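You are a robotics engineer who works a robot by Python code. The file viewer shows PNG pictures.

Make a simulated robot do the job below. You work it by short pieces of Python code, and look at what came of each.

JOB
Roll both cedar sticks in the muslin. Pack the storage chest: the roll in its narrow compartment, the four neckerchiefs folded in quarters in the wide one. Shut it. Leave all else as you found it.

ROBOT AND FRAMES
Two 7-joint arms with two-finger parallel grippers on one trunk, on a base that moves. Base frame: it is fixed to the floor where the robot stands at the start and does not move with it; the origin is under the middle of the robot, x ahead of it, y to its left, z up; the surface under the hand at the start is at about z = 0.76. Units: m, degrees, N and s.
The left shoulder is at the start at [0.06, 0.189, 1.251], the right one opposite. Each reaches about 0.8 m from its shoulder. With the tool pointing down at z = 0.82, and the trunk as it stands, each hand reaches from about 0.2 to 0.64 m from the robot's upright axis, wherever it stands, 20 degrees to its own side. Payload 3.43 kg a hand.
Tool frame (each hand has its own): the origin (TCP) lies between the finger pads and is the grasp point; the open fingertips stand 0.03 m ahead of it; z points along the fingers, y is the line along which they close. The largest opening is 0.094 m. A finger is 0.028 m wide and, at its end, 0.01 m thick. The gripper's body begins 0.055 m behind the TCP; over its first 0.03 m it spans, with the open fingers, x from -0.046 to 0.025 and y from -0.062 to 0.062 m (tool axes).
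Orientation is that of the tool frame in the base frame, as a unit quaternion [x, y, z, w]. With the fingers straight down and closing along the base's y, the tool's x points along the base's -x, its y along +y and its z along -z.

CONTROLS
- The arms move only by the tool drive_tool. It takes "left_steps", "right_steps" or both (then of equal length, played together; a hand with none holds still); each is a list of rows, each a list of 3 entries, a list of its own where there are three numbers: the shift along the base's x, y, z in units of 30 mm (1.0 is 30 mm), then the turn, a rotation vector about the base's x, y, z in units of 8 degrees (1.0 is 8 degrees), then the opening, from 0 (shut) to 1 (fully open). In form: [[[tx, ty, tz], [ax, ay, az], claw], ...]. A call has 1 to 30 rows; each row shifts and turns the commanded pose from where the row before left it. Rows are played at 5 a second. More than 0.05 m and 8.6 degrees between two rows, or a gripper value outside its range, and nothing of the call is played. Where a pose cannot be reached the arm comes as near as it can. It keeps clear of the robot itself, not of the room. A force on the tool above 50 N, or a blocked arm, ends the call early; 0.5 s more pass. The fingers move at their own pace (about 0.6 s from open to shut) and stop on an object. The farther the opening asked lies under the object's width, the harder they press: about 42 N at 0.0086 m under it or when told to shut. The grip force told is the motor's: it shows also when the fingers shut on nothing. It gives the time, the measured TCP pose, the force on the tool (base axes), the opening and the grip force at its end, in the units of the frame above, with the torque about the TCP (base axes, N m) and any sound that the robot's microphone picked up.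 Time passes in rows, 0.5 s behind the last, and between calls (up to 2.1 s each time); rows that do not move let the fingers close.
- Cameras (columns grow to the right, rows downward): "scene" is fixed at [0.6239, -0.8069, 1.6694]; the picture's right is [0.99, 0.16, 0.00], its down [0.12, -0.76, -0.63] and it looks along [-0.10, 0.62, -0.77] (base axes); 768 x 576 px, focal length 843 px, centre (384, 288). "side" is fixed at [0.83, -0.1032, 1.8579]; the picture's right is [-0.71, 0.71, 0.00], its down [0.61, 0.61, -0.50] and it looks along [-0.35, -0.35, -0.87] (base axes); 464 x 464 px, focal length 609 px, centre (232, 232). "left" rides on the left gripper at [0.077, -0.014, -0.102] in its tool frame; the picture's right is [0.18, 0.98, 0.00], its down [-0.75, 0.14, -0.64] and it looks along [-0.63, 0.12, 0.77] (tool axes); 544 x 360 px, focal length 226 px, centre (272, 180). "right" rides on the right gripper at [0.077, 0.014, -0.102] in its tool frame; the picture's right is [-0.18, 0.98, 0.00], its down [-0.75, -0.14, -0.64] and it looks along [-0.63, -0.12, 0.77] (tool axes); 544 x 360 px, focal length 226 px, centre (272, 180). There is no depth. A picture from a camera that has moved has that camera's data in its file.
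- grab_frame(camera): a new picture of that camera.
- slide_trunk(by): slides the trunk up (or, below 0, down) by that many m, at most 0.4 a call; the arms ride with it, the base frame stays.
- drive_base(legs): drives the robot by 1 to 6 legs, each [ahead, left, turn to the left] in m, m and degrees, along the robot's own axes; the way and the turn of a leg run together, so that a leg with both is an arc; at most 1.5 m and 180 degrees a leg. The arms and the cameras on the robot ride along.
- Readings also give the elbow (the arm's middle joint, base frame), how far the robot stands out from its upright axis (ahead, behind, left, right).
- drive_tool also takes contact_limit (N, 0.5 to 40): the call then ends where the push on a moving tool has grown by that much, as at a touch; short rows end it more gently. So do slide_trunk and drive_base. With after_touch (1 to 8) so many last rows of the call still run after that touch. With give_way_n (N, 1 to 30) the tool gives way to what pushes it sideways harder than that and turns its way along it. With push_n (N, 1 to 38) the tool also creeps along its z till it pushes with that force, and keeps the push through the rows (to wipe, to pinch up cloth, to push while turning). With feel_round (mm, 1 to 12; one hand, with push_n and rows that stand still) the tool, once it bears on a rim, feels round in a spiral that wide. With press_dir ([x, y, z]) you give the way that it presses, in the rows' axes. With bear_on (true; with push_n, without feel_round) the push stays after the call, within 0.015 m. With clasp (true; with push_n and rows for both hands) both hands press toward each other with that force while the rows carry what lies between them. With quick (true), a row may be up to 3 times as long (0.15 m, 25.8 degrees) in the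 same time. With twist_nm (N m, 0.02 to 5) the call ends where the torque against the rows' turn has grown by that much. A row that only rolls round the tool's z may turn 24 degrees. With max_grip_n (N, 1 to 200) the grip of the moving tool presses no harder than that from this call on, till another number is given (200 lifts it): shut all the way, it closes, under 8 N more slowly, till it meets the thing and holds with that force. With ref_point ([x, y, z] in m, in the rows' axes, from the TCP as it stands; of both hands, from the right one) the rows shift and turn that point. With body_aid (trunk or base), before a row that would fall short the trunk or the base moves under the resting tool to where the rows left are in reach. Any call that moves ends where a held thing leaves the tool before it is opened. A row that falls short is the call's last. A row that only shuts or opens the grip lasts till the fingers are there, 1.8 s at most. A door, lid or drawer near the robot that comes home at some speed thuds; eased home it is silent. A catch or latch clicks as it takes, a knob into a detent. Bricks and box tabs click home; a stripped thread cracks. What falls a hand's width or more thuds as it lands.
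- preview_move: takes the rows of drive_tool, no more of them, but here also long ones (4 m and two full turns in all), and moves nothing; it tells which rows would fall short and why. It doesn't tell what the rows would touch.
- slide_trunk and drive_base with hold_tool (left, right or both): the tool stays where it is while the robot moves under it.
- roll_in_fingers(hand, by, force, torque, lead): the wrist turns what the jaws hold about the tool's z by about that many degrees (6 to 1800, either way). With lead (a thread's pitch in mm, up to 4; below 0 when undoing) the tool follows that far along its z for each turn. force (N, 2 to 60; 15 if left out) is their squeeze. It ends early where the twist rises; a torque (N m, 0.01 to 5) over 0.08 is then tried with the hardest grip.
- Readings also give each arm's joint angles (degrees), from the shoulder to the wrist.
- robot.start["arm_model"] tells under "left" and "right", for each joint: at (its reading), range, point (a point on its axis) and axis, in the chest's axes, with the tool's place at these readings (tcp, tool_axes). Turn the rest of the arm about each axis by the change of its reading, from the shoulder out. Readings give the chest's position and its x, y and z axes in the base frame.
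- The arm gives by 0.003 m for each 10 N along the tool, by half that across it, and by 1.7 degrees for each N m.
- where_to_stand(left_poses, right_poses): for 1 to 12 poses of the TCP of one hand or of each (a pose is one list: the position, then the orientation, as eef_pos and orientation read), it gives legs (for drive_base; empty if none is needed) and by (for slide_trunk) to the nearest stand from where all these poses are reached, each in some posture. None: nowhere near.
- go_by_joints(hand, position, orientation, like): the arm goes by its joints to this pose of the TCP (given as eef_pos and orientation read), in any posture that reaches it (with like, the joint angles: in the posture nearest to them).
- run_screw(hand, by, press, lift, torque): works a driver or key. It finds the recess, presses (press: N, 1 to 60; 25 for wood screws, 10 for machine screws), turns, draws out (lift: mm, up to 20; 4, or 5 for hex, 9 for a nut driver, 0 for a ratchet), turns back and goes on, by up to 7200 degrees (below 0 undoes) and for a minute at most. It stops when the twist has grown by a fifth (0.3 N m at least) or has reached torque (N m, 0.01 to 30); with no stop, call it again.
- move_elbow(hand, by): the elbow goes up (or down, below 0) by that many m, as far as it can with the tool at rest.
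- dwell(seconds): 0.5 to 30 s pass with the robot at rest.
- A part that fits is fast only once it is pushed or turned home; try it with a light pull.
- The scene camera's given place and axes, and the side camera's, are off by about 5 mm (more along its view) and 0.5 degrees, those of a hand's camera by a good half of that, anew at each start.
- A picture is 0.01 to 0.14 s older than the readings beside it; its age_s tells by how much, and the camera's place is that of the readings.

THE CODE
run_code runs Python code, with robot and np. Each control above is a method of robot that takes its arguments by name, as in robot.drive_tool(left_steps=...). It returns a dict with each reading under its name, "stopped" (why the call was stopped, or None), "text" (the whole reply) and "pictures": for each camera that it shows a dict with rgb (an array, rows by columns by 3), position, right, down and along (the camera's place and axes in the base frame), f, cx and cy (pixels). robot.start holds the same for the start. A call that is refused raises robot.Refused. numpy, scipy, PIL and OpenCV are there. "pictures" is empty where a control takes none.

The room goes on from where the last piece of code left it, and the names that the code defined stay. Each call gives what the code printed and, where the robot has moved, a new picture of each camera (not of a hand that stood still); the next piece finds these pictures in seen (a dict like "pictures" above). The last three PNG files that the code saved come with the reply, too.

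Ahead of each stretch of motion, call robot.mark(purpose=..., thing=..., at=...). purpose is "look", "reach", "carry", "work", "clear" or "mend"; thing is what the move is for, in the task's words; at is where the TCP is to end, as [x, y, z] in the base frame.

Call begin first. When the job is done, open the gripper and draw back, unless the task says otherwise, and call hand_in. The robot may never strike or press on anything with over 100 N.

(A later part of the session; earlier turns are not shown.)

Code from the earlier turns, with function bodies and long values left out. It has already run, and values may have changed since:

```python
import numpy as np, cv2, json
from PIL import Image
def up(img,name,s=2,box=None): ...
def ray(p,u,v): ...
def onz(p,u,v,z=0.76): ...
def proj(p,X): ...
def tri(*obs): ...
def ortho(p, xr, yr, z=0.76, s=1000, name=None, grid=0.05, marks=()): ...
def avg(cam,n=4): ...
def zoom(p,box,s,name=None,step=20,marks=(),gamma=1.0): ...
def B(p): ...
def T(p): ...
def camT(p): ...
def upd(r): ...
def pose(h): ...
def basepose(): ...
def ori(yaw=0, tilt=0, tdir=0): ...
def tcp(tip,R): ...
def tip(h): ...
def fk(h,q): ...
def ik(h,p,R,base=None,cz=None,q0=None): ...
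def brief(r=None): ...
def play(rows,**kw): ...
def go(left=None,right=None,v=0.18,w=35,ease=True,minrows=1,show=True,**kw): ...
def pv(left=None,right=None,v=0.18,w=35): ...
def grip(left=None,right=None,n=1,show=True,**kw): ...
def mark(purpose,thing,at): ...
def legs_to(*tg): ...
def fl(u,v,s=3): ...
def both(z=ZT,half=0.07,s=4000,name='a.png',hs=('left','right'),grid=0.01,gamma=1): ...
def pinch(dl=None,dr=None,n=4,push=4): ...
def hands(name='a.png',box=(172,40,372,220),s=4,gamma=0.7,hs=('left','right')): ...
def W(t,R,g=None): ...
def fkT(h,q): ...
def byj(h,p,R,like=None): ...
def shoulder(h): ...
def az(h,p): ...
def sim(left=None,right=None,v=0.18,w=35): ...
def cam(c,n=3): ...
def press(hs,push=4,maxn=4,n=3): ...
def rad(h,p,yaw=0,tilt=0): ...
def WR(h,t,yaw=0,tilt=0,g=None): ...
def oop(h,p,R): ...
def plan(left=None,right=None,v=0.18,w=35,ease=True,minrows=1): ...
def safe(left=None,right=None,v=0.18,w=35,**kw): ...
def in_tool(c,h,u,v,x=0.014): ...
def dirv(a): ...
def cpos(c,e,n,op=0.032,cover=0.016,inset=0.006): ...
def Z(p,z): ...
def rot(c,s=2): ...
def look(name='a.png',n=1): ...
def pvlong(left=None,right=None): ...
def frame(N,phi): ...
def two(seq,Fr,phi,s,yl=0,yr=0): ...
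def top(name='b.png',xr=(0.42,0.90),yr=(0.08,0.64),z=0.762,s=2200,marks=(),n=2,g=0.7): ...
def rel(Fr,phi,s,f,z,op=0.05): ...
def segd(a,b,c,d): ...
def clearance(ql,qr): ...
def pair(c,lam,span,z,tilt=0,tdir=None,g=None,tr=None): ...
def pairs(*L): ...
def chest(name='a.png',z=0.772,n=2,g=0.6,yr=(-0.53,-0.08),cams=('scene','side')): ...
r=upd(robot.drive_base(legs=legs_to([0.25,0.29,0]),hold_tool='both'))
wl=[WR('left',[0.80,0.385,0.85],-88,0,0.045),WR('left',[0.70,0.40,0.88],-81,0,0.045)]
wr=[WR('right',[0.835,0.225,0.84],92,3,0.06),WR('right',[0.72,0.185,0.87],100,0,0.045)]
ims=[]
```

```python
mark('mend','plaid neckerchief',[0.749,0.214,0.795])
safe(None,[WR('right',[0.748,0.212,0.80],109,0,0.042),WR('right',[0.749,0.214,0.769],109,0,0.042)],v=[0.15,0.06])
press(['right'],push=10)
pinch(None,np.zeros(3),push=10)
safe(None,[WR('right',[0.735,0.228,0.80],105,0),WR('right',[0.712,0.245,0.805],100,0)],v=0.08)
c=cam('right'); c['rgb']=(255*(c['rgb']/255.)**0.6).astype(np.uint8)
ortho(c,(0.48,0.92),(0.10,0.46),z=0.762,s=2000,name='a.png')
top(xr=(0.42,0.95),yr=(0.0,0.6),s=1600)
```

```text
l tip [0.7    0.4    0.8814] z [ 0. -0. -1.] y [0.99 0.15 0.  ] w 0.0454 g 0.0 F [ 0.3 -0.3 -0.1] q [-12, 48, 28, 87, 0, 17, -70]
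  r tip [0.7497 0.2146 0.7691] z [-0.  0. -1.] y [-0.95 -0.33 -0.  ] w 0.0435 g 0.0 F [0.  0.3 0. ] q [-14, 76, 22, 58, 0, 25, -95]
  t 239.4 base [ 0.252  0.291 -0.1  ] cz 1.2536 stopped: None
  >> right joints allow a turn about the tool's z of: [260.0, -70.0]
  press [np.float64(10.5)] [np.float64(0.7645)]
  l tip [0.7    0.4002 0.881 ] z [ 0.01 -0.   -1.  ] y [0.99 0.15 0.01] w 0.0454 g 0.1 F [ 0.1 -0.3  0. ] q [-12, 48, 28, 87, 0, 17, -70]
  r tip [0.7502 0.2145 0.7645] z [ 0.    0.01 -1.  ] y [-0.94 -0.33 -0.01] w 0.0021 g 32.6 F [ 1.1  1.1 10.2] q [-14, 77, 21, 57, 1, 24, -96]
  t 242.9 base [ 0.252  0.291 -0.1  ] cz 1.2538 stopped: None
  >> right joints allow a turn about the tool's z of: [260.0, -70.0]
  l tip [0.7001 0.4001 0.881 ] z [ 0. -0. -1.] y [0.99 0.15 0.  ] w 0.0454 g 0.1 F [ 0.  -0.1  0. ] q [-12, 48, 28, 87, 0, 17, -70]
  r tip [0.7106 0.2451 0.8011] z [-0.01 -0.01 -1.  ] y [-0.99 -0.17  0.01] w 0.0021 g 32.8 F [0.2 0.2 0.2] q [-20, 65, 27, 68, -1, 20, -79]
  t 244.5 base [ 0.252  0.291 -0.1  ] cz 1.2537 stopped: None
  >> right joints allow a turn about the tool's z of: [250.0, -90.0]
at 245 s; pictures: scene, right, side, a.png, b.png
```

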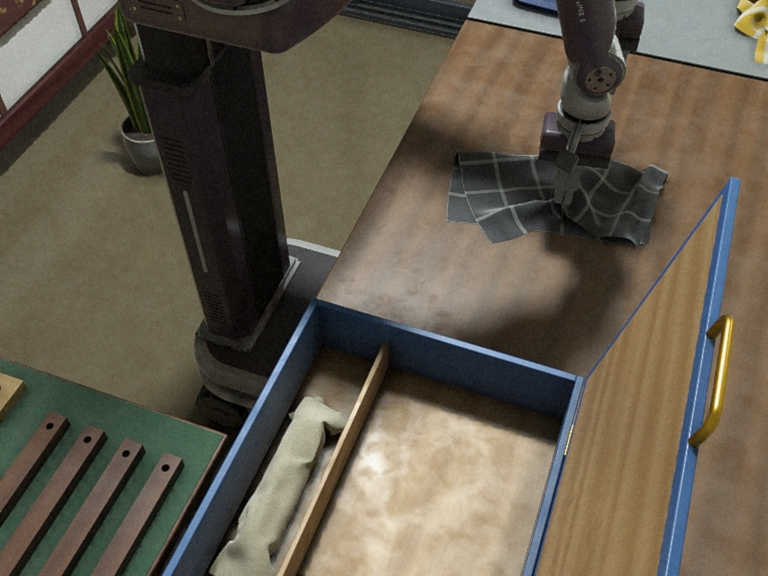

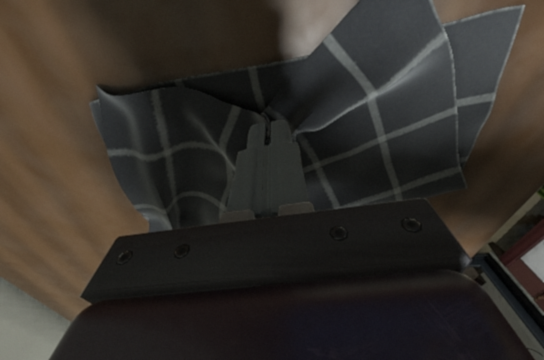

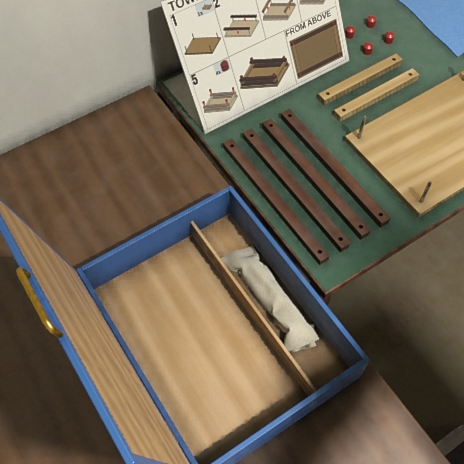

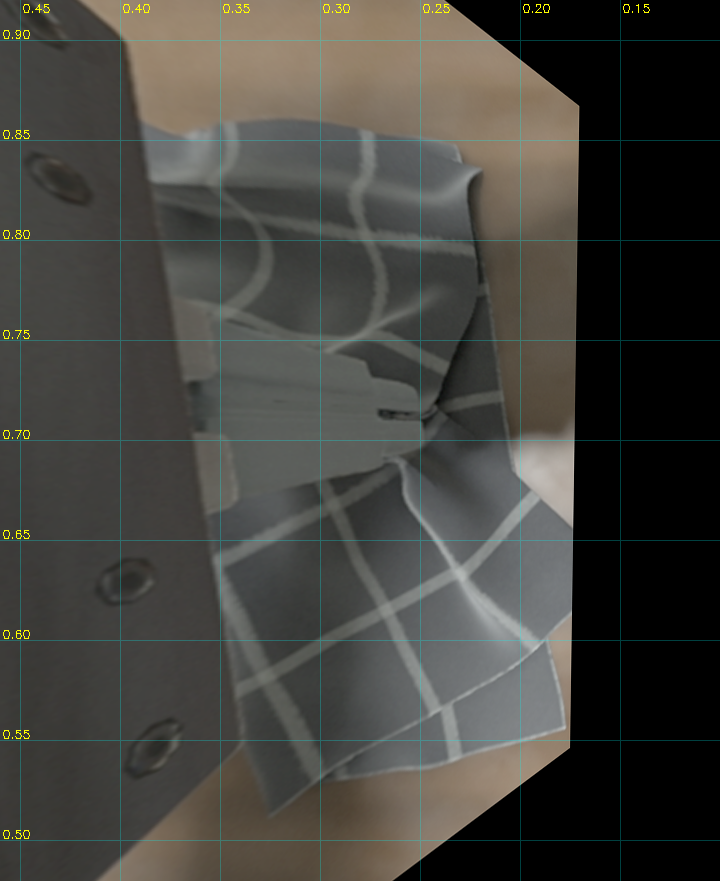

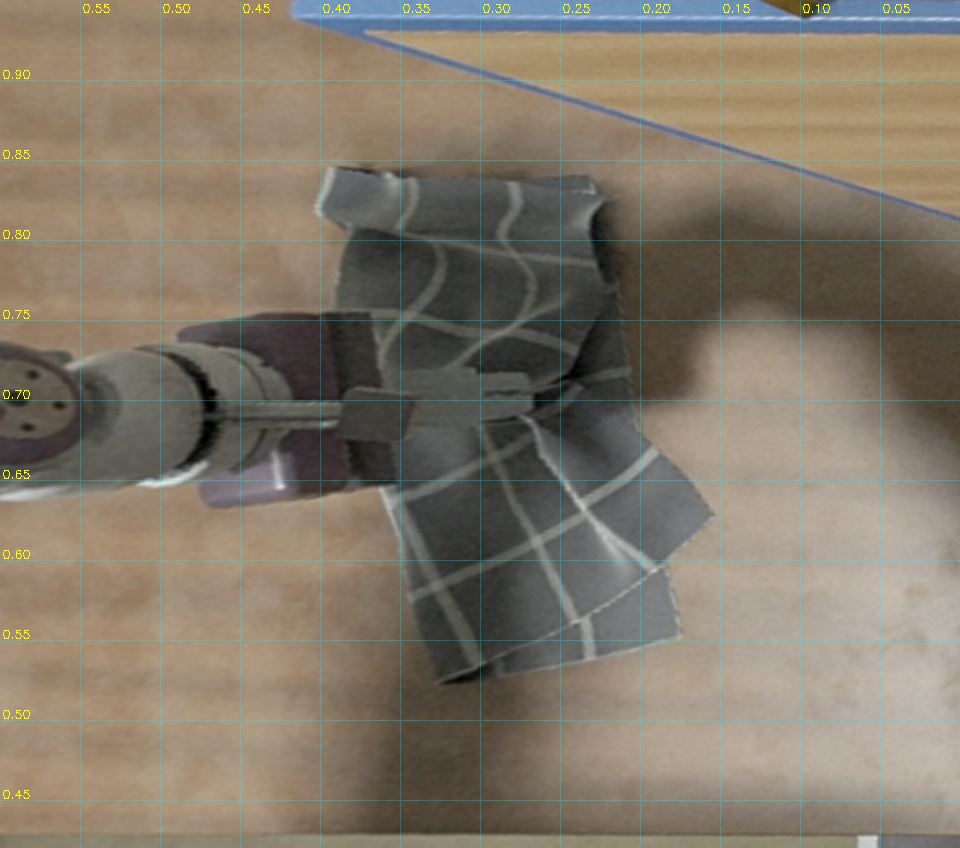

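```python
mark('reach','plaid neckerchief',[0.72,0.22,0.806])
wr=[WR('right',[0.718,0.234,0.774],98,0,0.0),WR('right',[0.718,0.234,0.774],98,0,0.046),WR('right',[0.7205,0.219,0.780],98,0,0.046)]
wl=[WR('left',[0.696,0.375,0.83],-80,0,0.045),WR('left',[0.696,0.375,0.83],-80,0,0.045),WR('left',[0.695,0.358,0.80],-80,0,0.045)]
wr[1]=WR('right',[0.718,0.2335,0.7745],98,0,0.046)
go(wl[:1],wr[:1],v=0.08,show=False)
grip(right=0.046,show=False)
go(wl[2:],wr[2:],v=0.06)
both(z=0.763,half=0.07,s=4500,gamma=0.6)
hands('c.png',box=(122,20,422,260),s=2.6,gamma=0.6)
top(xr=(0.42,0.95),yr=(0.0,0.6),s=1600)
```

```text
l tip [0.6952 0.3579 0.7998] z [-0.  0. -1.] y [ 0.98  0.17 -0.  ] w 0.0454 g 0.0 F [ 0.  -0.1  0.4] q [-18, 63, 27, 75, 0, 15, -62]
  r tip [0.7207 0.219  0.7798] z [ 0.  0. -1.] y [-0.99 -0.14 -0.  ] w 0.0462 g 0.1 F [-0.1  0.3 -0.1] q [-16, 69, 26, 65, 0, 19, -82]
  t 247.8 base [ 0.252  0.291 -0.1  ] cz 1.2536 stopped: None
  >> left joints allow a turn about the tool's z of: [110.0, -230.0] | right joints allow a turn about the tool's z of: [250.0, -90.0]
at 248 s; pictures: scene, right, left, side, a.png, c.png, b.png
```

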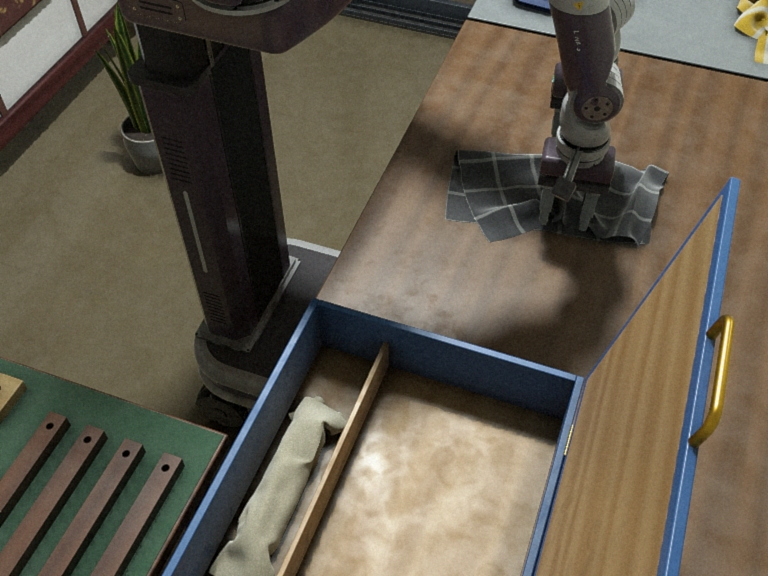

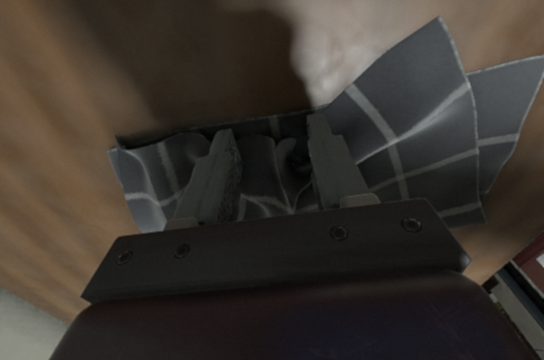

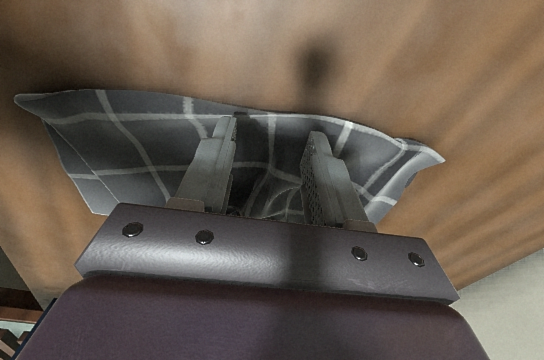

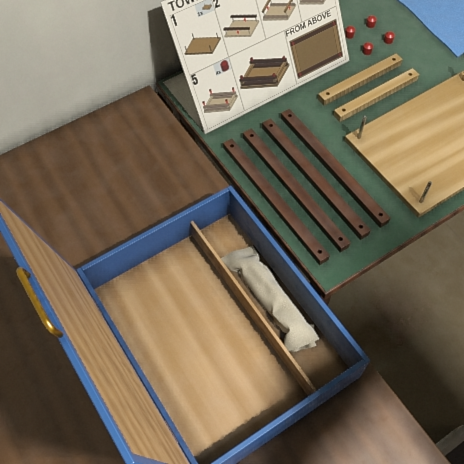

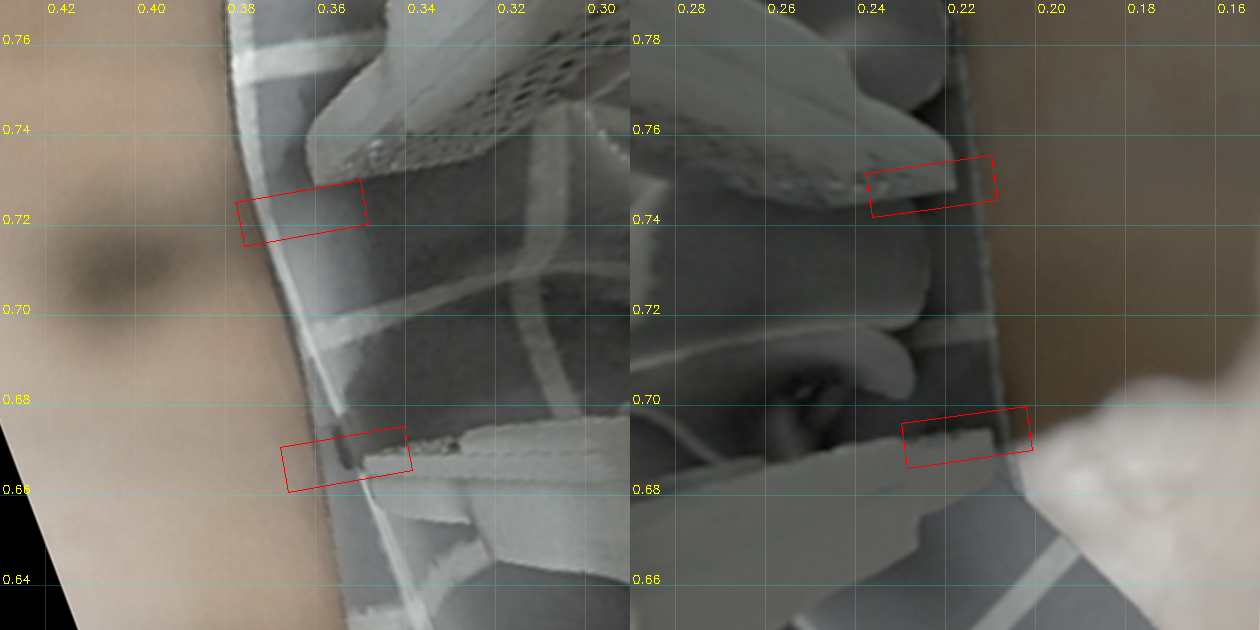

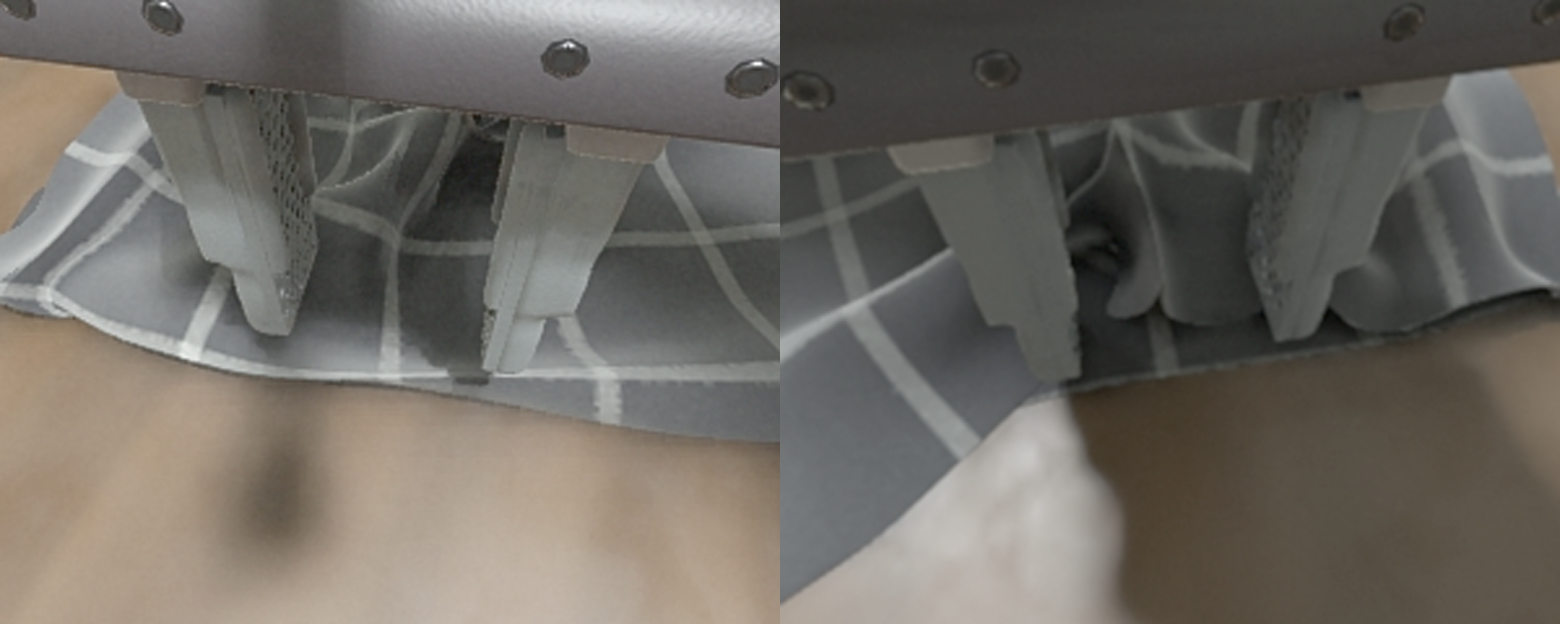

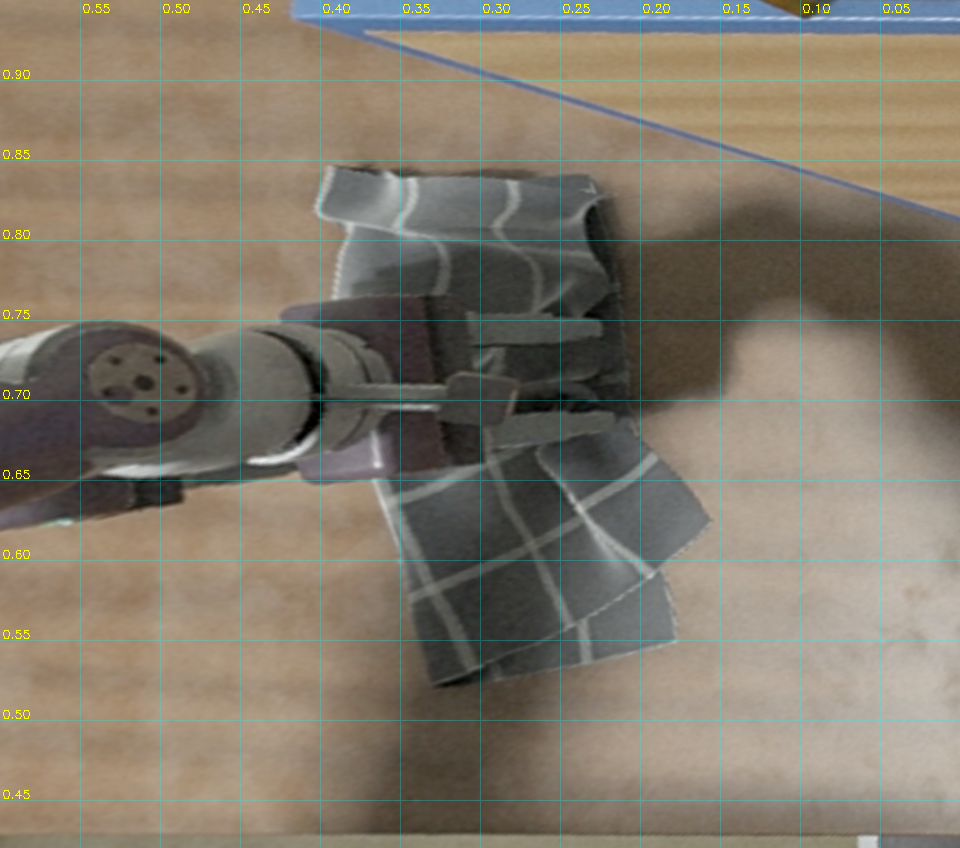

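```python
cr=cam('right'); cs=cam('scene')
print(tri((cr,439,16),(cs,490.5,241)), onz(cr,439,16,0.762), onz(cr,352,83,0.762))
c0=onz(cr,439,16,0.763); P=cpos(c0,42,132,0.042,0.023,0.010); print(P)
mark('mend','plaid neckerchief',Z(P,0.795))
wl=[WR('left',[0.695,0.356,0.797],-77,0,0.044),WR('left',[0.695,0.355,0.79],-75,0,0.044),WR('left',[0.695,0.354,0.764],-75,0,0.044)]
wr=[WR('right',[0.705,0.207,0.808],105,0,0.044),WR('right',Z(P,0.80),130,0,0.042),WR('right',Z(P,0.768),132,0,0.042)]
safe(wl,wr,v=[0.12,0.12,0.06],w=45)
both(z=0.761,half=0.07,s=4500,gamma=0.6)
```

```text
(array([0.6251, 0.1583, 0.7607]), [0.001, 0.001]) [0.6269 0.1577 0.762 ] [0.667  0.1902 0.762 ]
[0.6445 0.1851 0.    ]
  l tip [0.6944 0.3542 0.7643] z [-0.  0. -1.] y [ 0.97  0.26 -0.  ] w 0.0422 g 0.1 F [ 0.2 -0.2  0.2] q [-18, 70, 26, 69, 0, 14, -56]
  r tip [0.6447 0.1852 0.7681] z [ 0.  0. -1.] y [-0.74 -0.67 -0.  ] w 0.043 g 0.0 F [-0.1  0.4  0.4] q [-14, 61, 37, 78, 2, 4, -120]
  t 250.3 base [ 0.252  0.291 -0.1  ] cz 1.2536 stopped: None
  >> left joints allow a turn about the tool's z of: [110.0, -220.0] | right joints allow a turn about the tool's z of: [360.0, -210.0]
at 250 s; pictures: scene, right, left, side, a.png
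```

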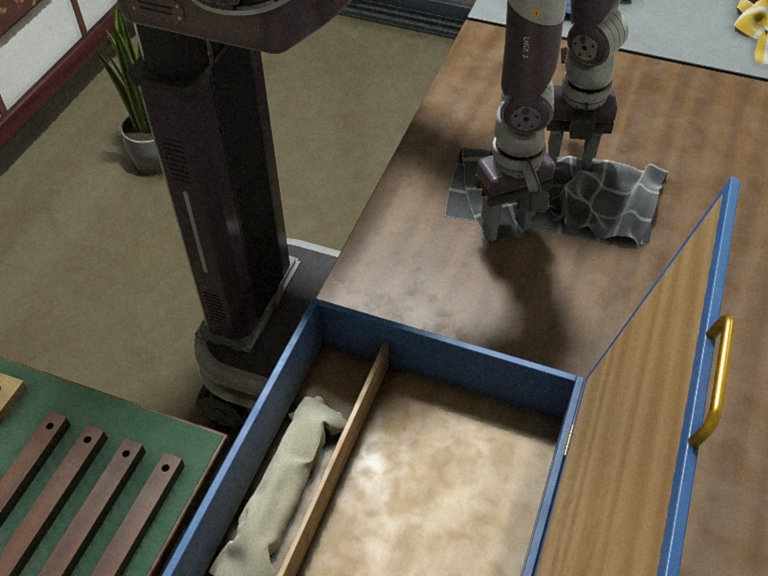

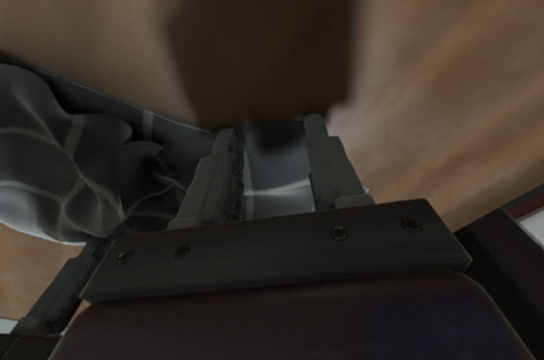

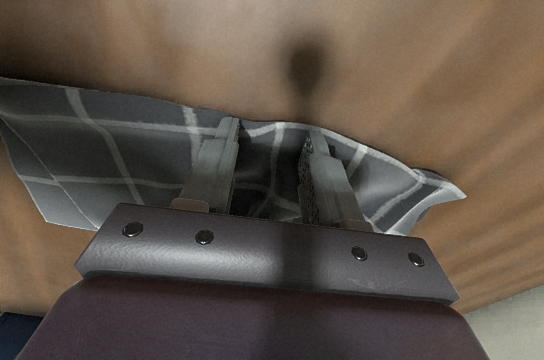

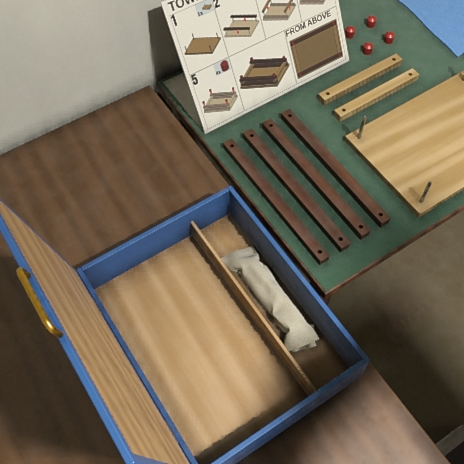

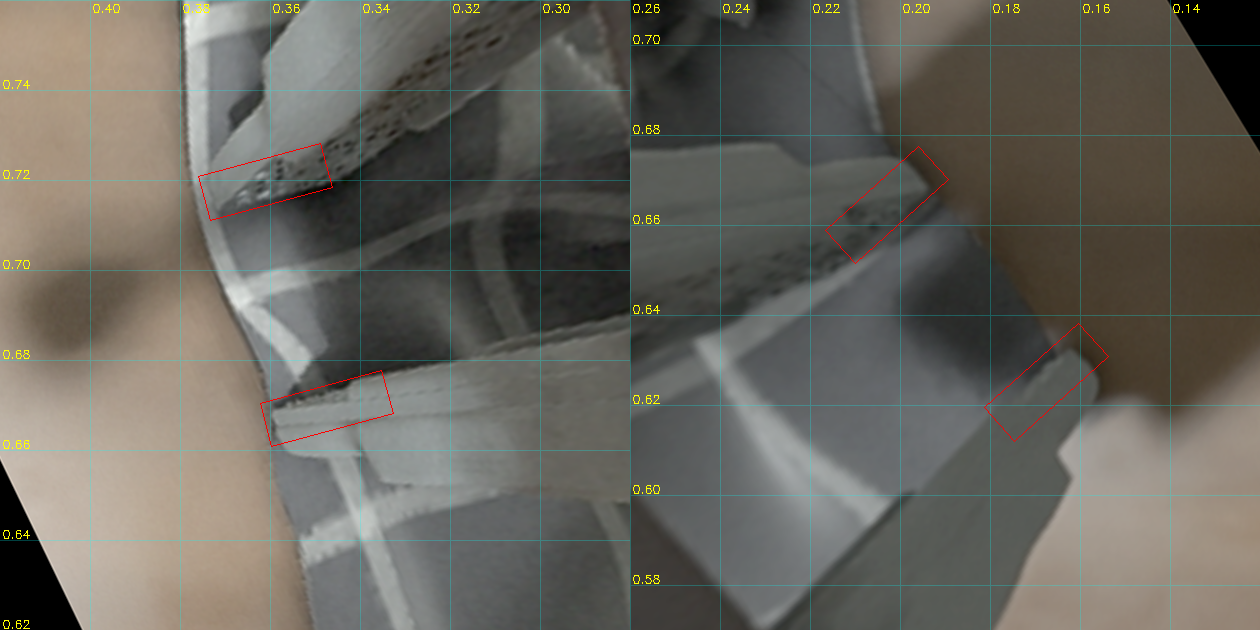

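```python
press(['left','right'],push=10)
pinch(np.zeros(3),np.zeros(3),push=10)
safe([WR('left',[0.6945,0.355,0.766],-76,0),WR('left',[0.6945,0.356,0.768],-77,0)],[WR('right',[0.640,0.190,0.785],126,0),WR('right',[0.618,0.205,0.787],105,0)],v=0.06,w=40)
c=cam('right'); c['rgb']=(255*(c['rgb']/255.)**0.6).astype(np.uint8)
ortho(c,(0.48,0.92),(0.10,0.46),z=0.762,s=2000,name='a.png')
top(xr=(0.42,0.95),yr=(0.0,0.6),s=1600)
```

```text
press [np.float64(10.8), np.float64(11.9)] [np.float64(0.7599), np.float64(0.763)]
  l tip [0.6947 0.3542 0.7599] z [-0.  0. -1.] y [ 0.96  0.26 -0.  ] w 0.0023 g 4.8 F [-0.2  0.1  9.6] q [-18, 72, 26, 68, 0, 15, -56]
  r tip [0.6463 0.1859 0.7632] z [ 0.  0. -1.] y [-0.75 -0.66 -0.  ] w 0.0023 g 6.0 F [ 0.6  1.2 10.1] q [-14, 63, 37, 77, 0, 4, -118]
  t 258.3 base [ 0.252  0.291 -0.1  ] cz 1.2536 stopped: None
  >> left joints allow a turn about the tool's z of: [110.0, -220.0] | right joints allow a turn about the tool's z of: [360.0, -210.0]
  l tip [0.6941 0.356  0.7639] z [ 0.  0. -1.] y [0.98 0.22 0.  ] w 0.0019 g 41.9 F [ 0.2  0.1 -0.1] q [-18, 70, 26, 69, -1, 14, -58]
  r tip [0.6162 0.2042 0.7837] z [-0.01  0.   -1.  ] y [-0.96 -0.27  0.01] w 0.0023 g 5.1 F [0.2 0.4 0.1] q [-18, 56, 42, 82, 14, 1, -101]
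  t 260.0 base [ 0.252  0.291 -0.1  ] cz 1.2538 stopped: None
  >> left joints allow a turn about the tool's z of: [110.0, -230.0] | right joints allow a turn about the tool's z of: [360.0, -250.0]
at 260 s; pictures: scene, right, left, side, a.png, b.png
```

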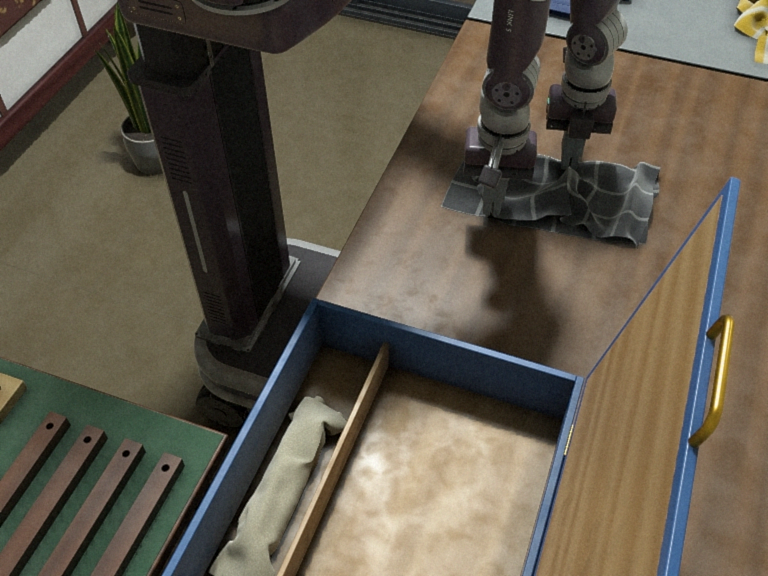

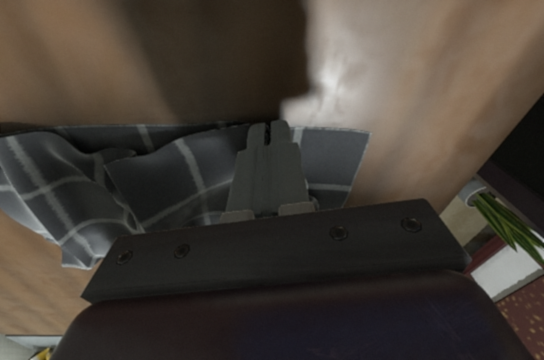

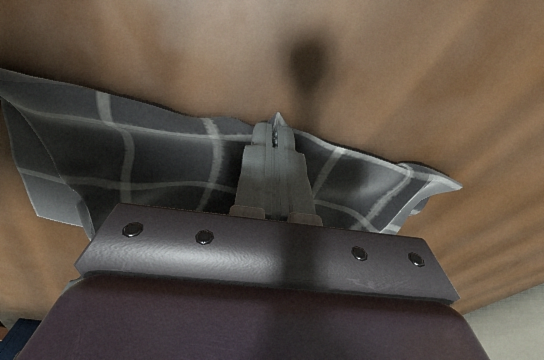

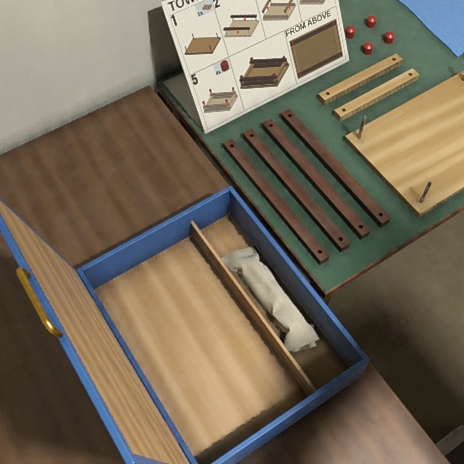

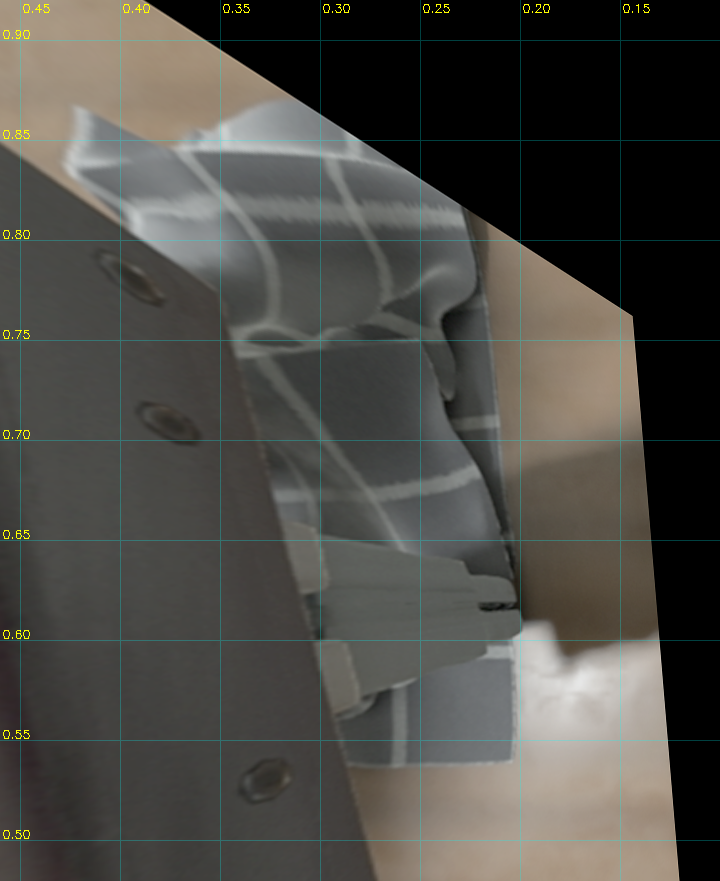

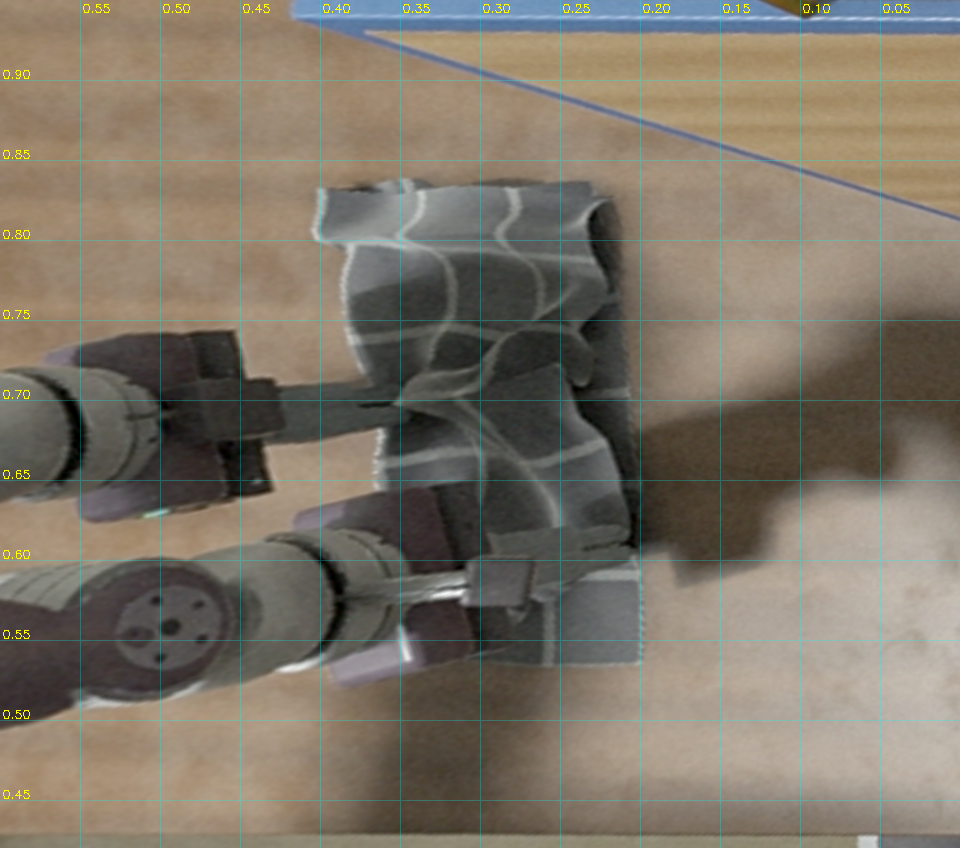

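```python
mark('mend','plaid neckerchief',[0.588,0.228,0.80])
go(None,[WR('right',[0.586,0.228,0.774],93,-6,0.0)],v=0.06,w=30,show=False)
go(None,[WR('right',[0.566,0.228,0.773],93,-8,0.042)],v=0.04,show=False)
mark('reach','plaid neckerchief',[0.709,0.218,0.83])
go(None,[WR('right',[0.575,0.222,0.81],93,-7,0.042),WR('right',[0.65,0.21,0.825],92,-3,0.044),WR('right',[0.707,0.214,0.805],92,0,0.044)],v=0.15)
both(z=0.761,half=0.08,s=4500,gamma=0.5,hs=('right',))
hands('c.png',box=(72,20,472,260),s=3,gamma=0.5,hs=('right',))
top(xr=(0.42,0.95),yr=(0.0,0.6),s=1600)
```

```text
l tip [0.6939 0.356  0.7636] z [ 0.  0. -1.] y [0.98 0.22 0.  ] w 0.0019 g 41.8 F [ 0.2 -0.1  0.1] q [-18, 70, 26, 69, -1, 14, -58]
  r tip [0.7053 0.2127 0.8055] z [-0.  0. -1.] y [-1.   -0.03  0.  ] w 0.0424 g 0.1 F [-0.1  0.3  0.1] q [-16, 83, -14, 99, 1, 12, -77]
  t 264.8 base [ 0.252  0.291 -0.1  ] cz 1.2539 stopped: None
  >> right joints allow a turn about the tool's z of: [250.0, -90.0]
at 265 s; pictures: scene, right, side, a.png, c.png, b.png
```

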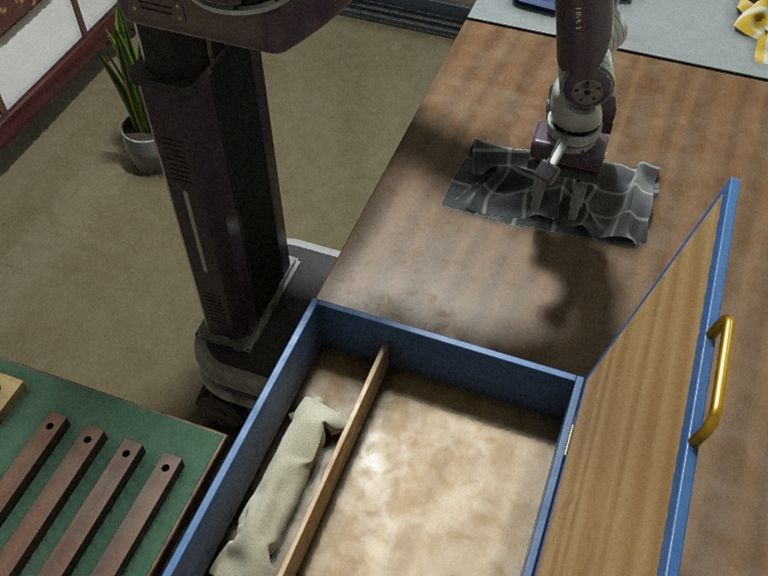

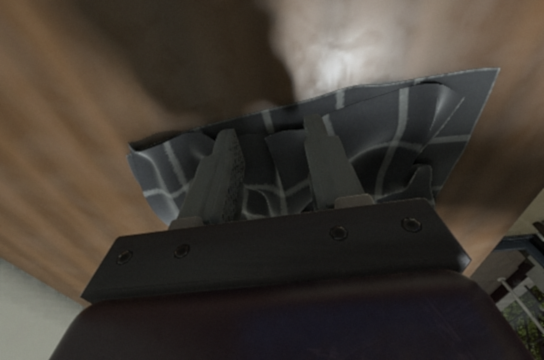

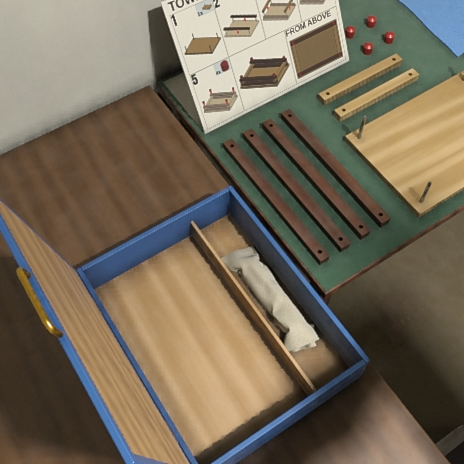

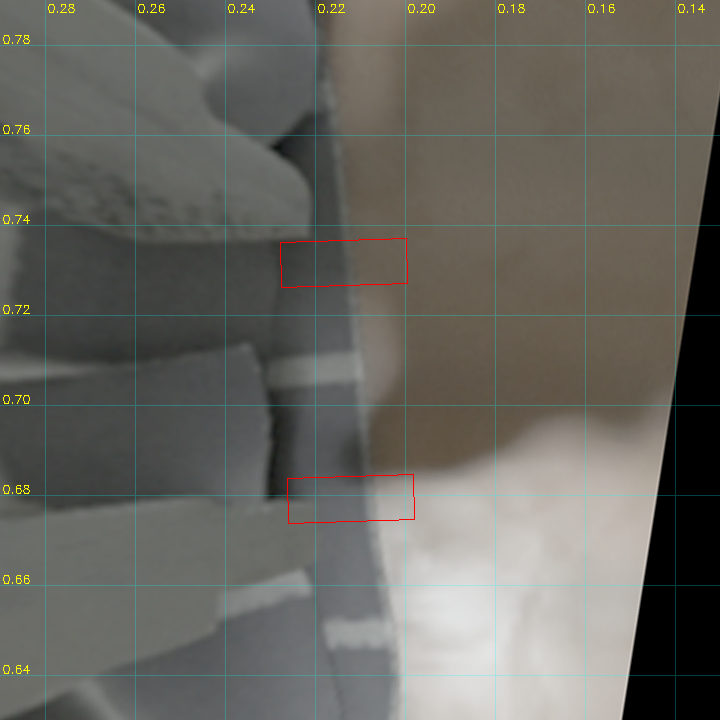

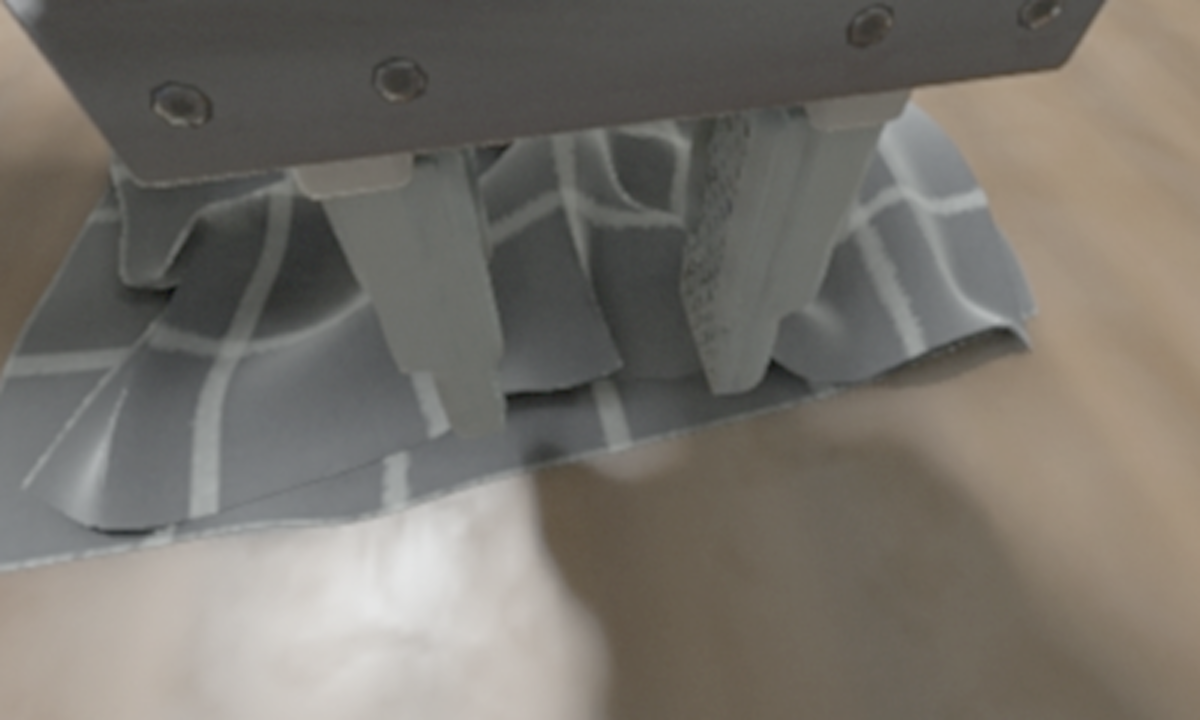

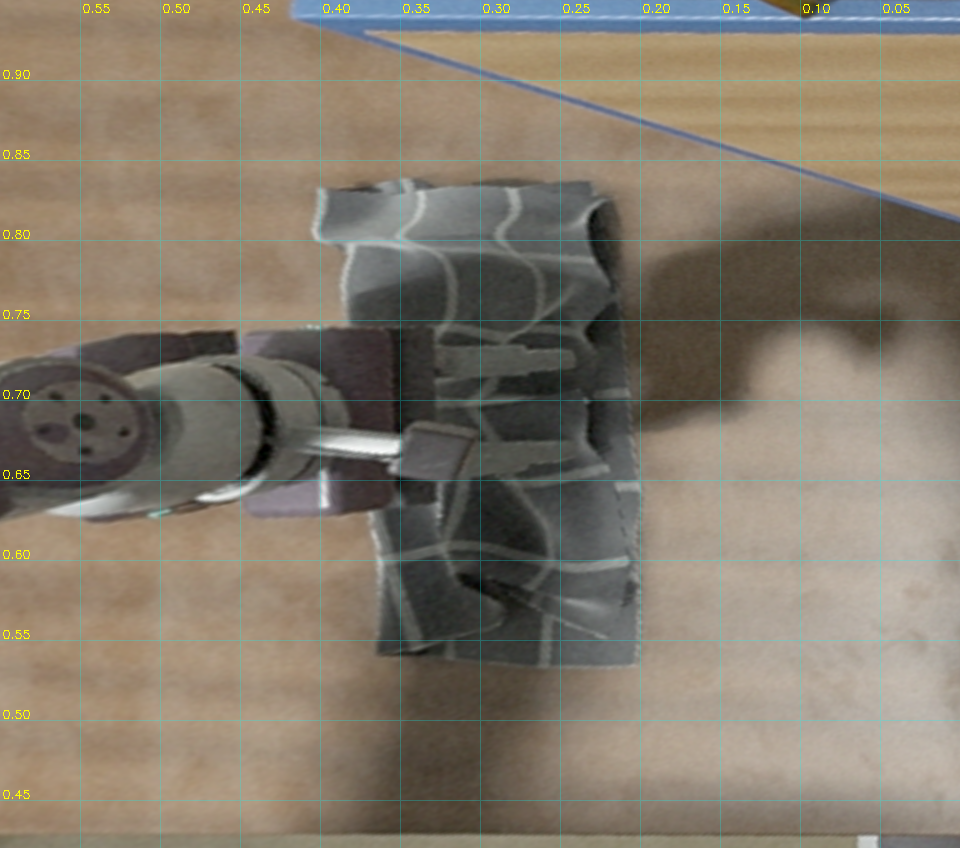

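```python
mark('reach','plaid neckerchief',[0.707,0.225,0.793])
go(None,[WR('right',[0.707,0.2245,0.785],94,0,0.044),WR('right',[0.707,0.225,0.768],94,0,0.044)],v=0.07,show=False)
press(['right'],push=10)
pinch(None,np.zeros(3),push=10)
mark('work','plaid neckerchief',[0.70,0.29,0.86])
go([WR('left',[0.694,0.357,0.83],-84,0)],[WR('right',[0.707,0.222,0.833],95,0)],v=0.08)
hands('a.png',box=(72,20,472,260),s=2,gamma=0.5)
top(xr=(0.42,0.95),yr=(0.0,0.6),s=1600)
```

```text
press [np.float64(12.0)] [np.float64(0.7639)]
  l tip [0.694  0.3563 0.7637] z [ 0.  0. -1.] y [0.98 0.22 0.  ] w 0.0019 g 41.8 F [ 0.2 -0.3  0. ] q [-18, 70, 26, 69, -1, 14, -58]
  r tip [0.7078 0.2249 0.7642] z [ 0.01  0.   -1.  ] y [-1.   -0.07 -0.01] w 0.0029 g 5.9 F [ 0.2  0.4 10.2] q [-17, 90, -13, 91, 0, 12, -78]
  t 273.4 base [ 0.252  0.291 -0.1  ] cz 1.2538 stopped: None
  >> right joints allow a turn about the tool's z of: [250.0, -90.0]
  l tip [0.6938 0.3568 0.8297] z [-0. -0. -1.] y [ 0.99  0.1  -0.  ] w 0.0019 g 42.3 F [-0.1 -0.1 -0.1] q [-18, 58, 28, 79, 1, 15, -67]
  r tip [0.7065 0.2215 0.8303] z [-0.01 -0.   -1.  ] y [-1.   -0.08  0.01] w 0.0027 g 4.1 F [0.  0.5 0. ] q [-17, 78, -13, 100, 0, 14, -78]
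  t 275.0 base [ 0.252  0.291 -0.1  ] cz 1.2538 stopped: None
  >> left joints allow a turn about the tool's z of: [100.0, -240.0] | right joints allow a turn about the tool's z of: [250.0, -90.0]
at 275 s; pictures: scene, right, left, side, a.png, b.png
```

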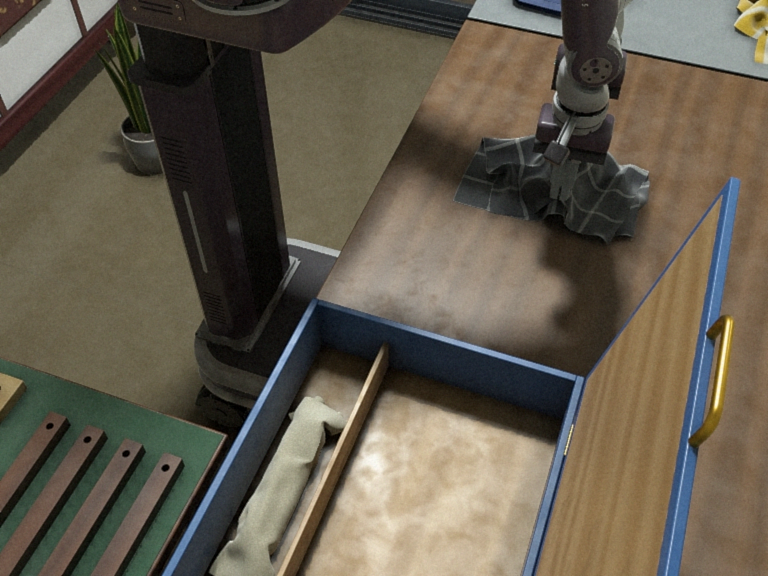

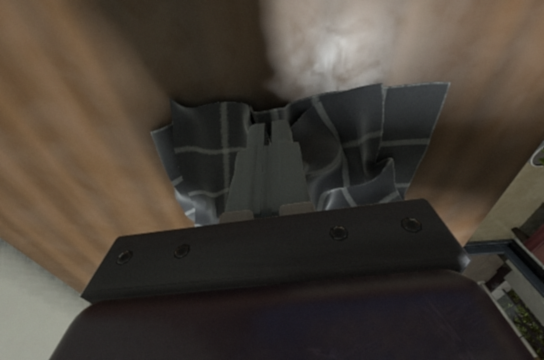

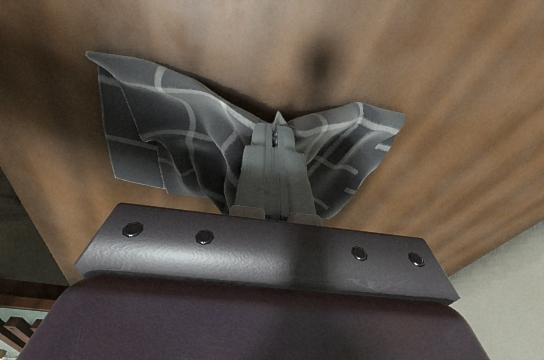

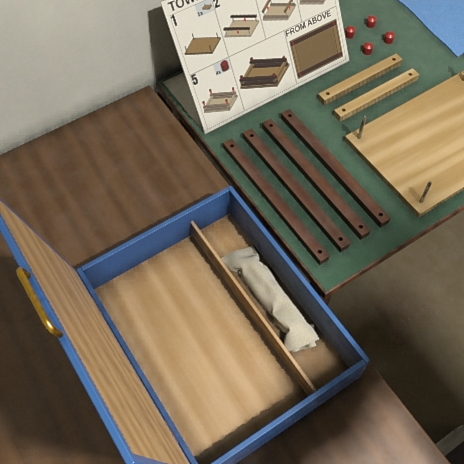

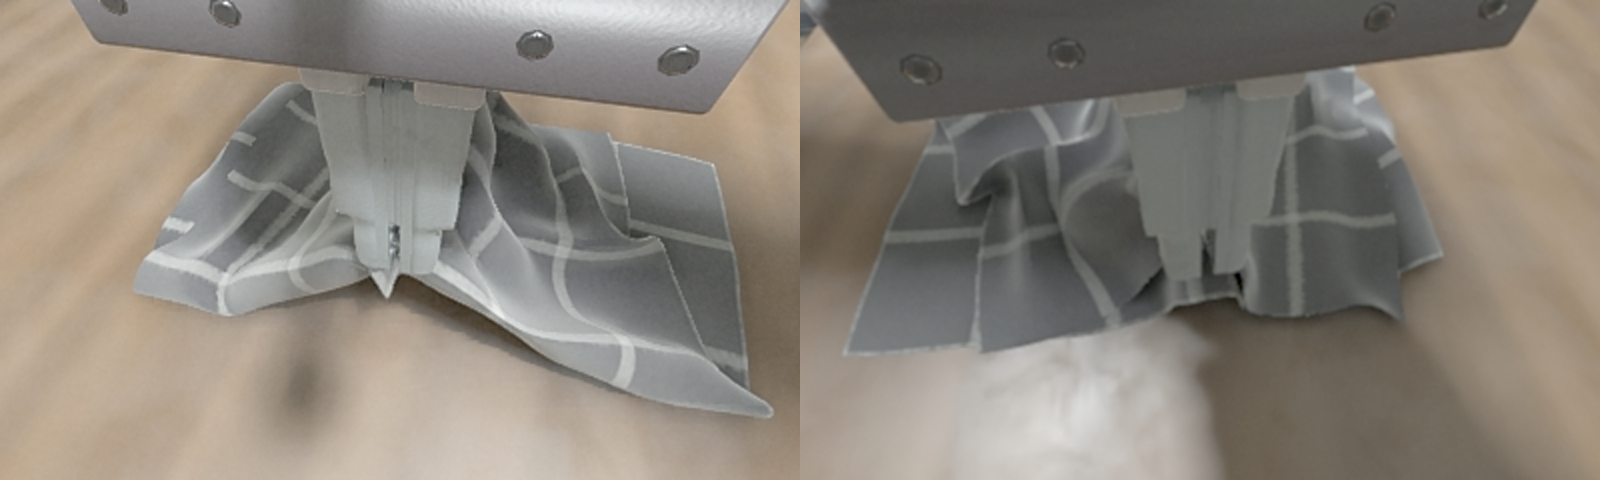

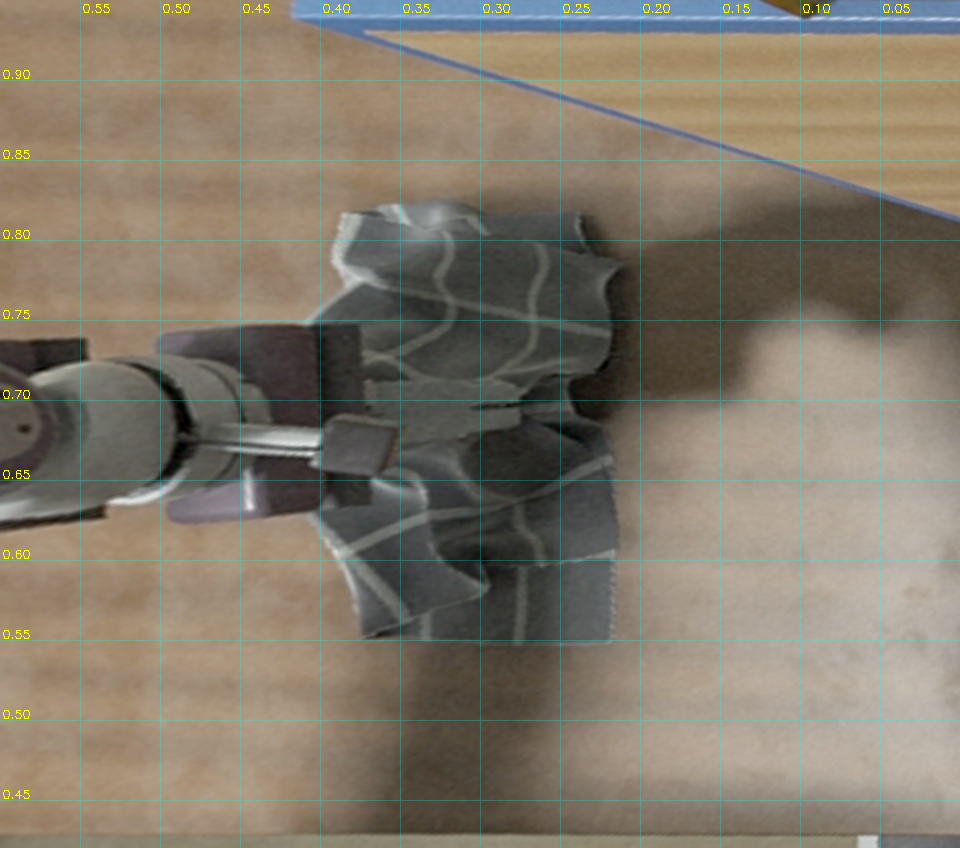

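```python
c=cam('right',5); a=zoom(c,(200,70,340,170),8,gamma=0.45)
c2=cam('scene',5); b=zoom(c2,(500,160,640,260),8,gamma=0.45)
Image.fromarray(np.vstack([a,b])).save('a.png')
```

```text
at 275 s; pictures: a.png
```

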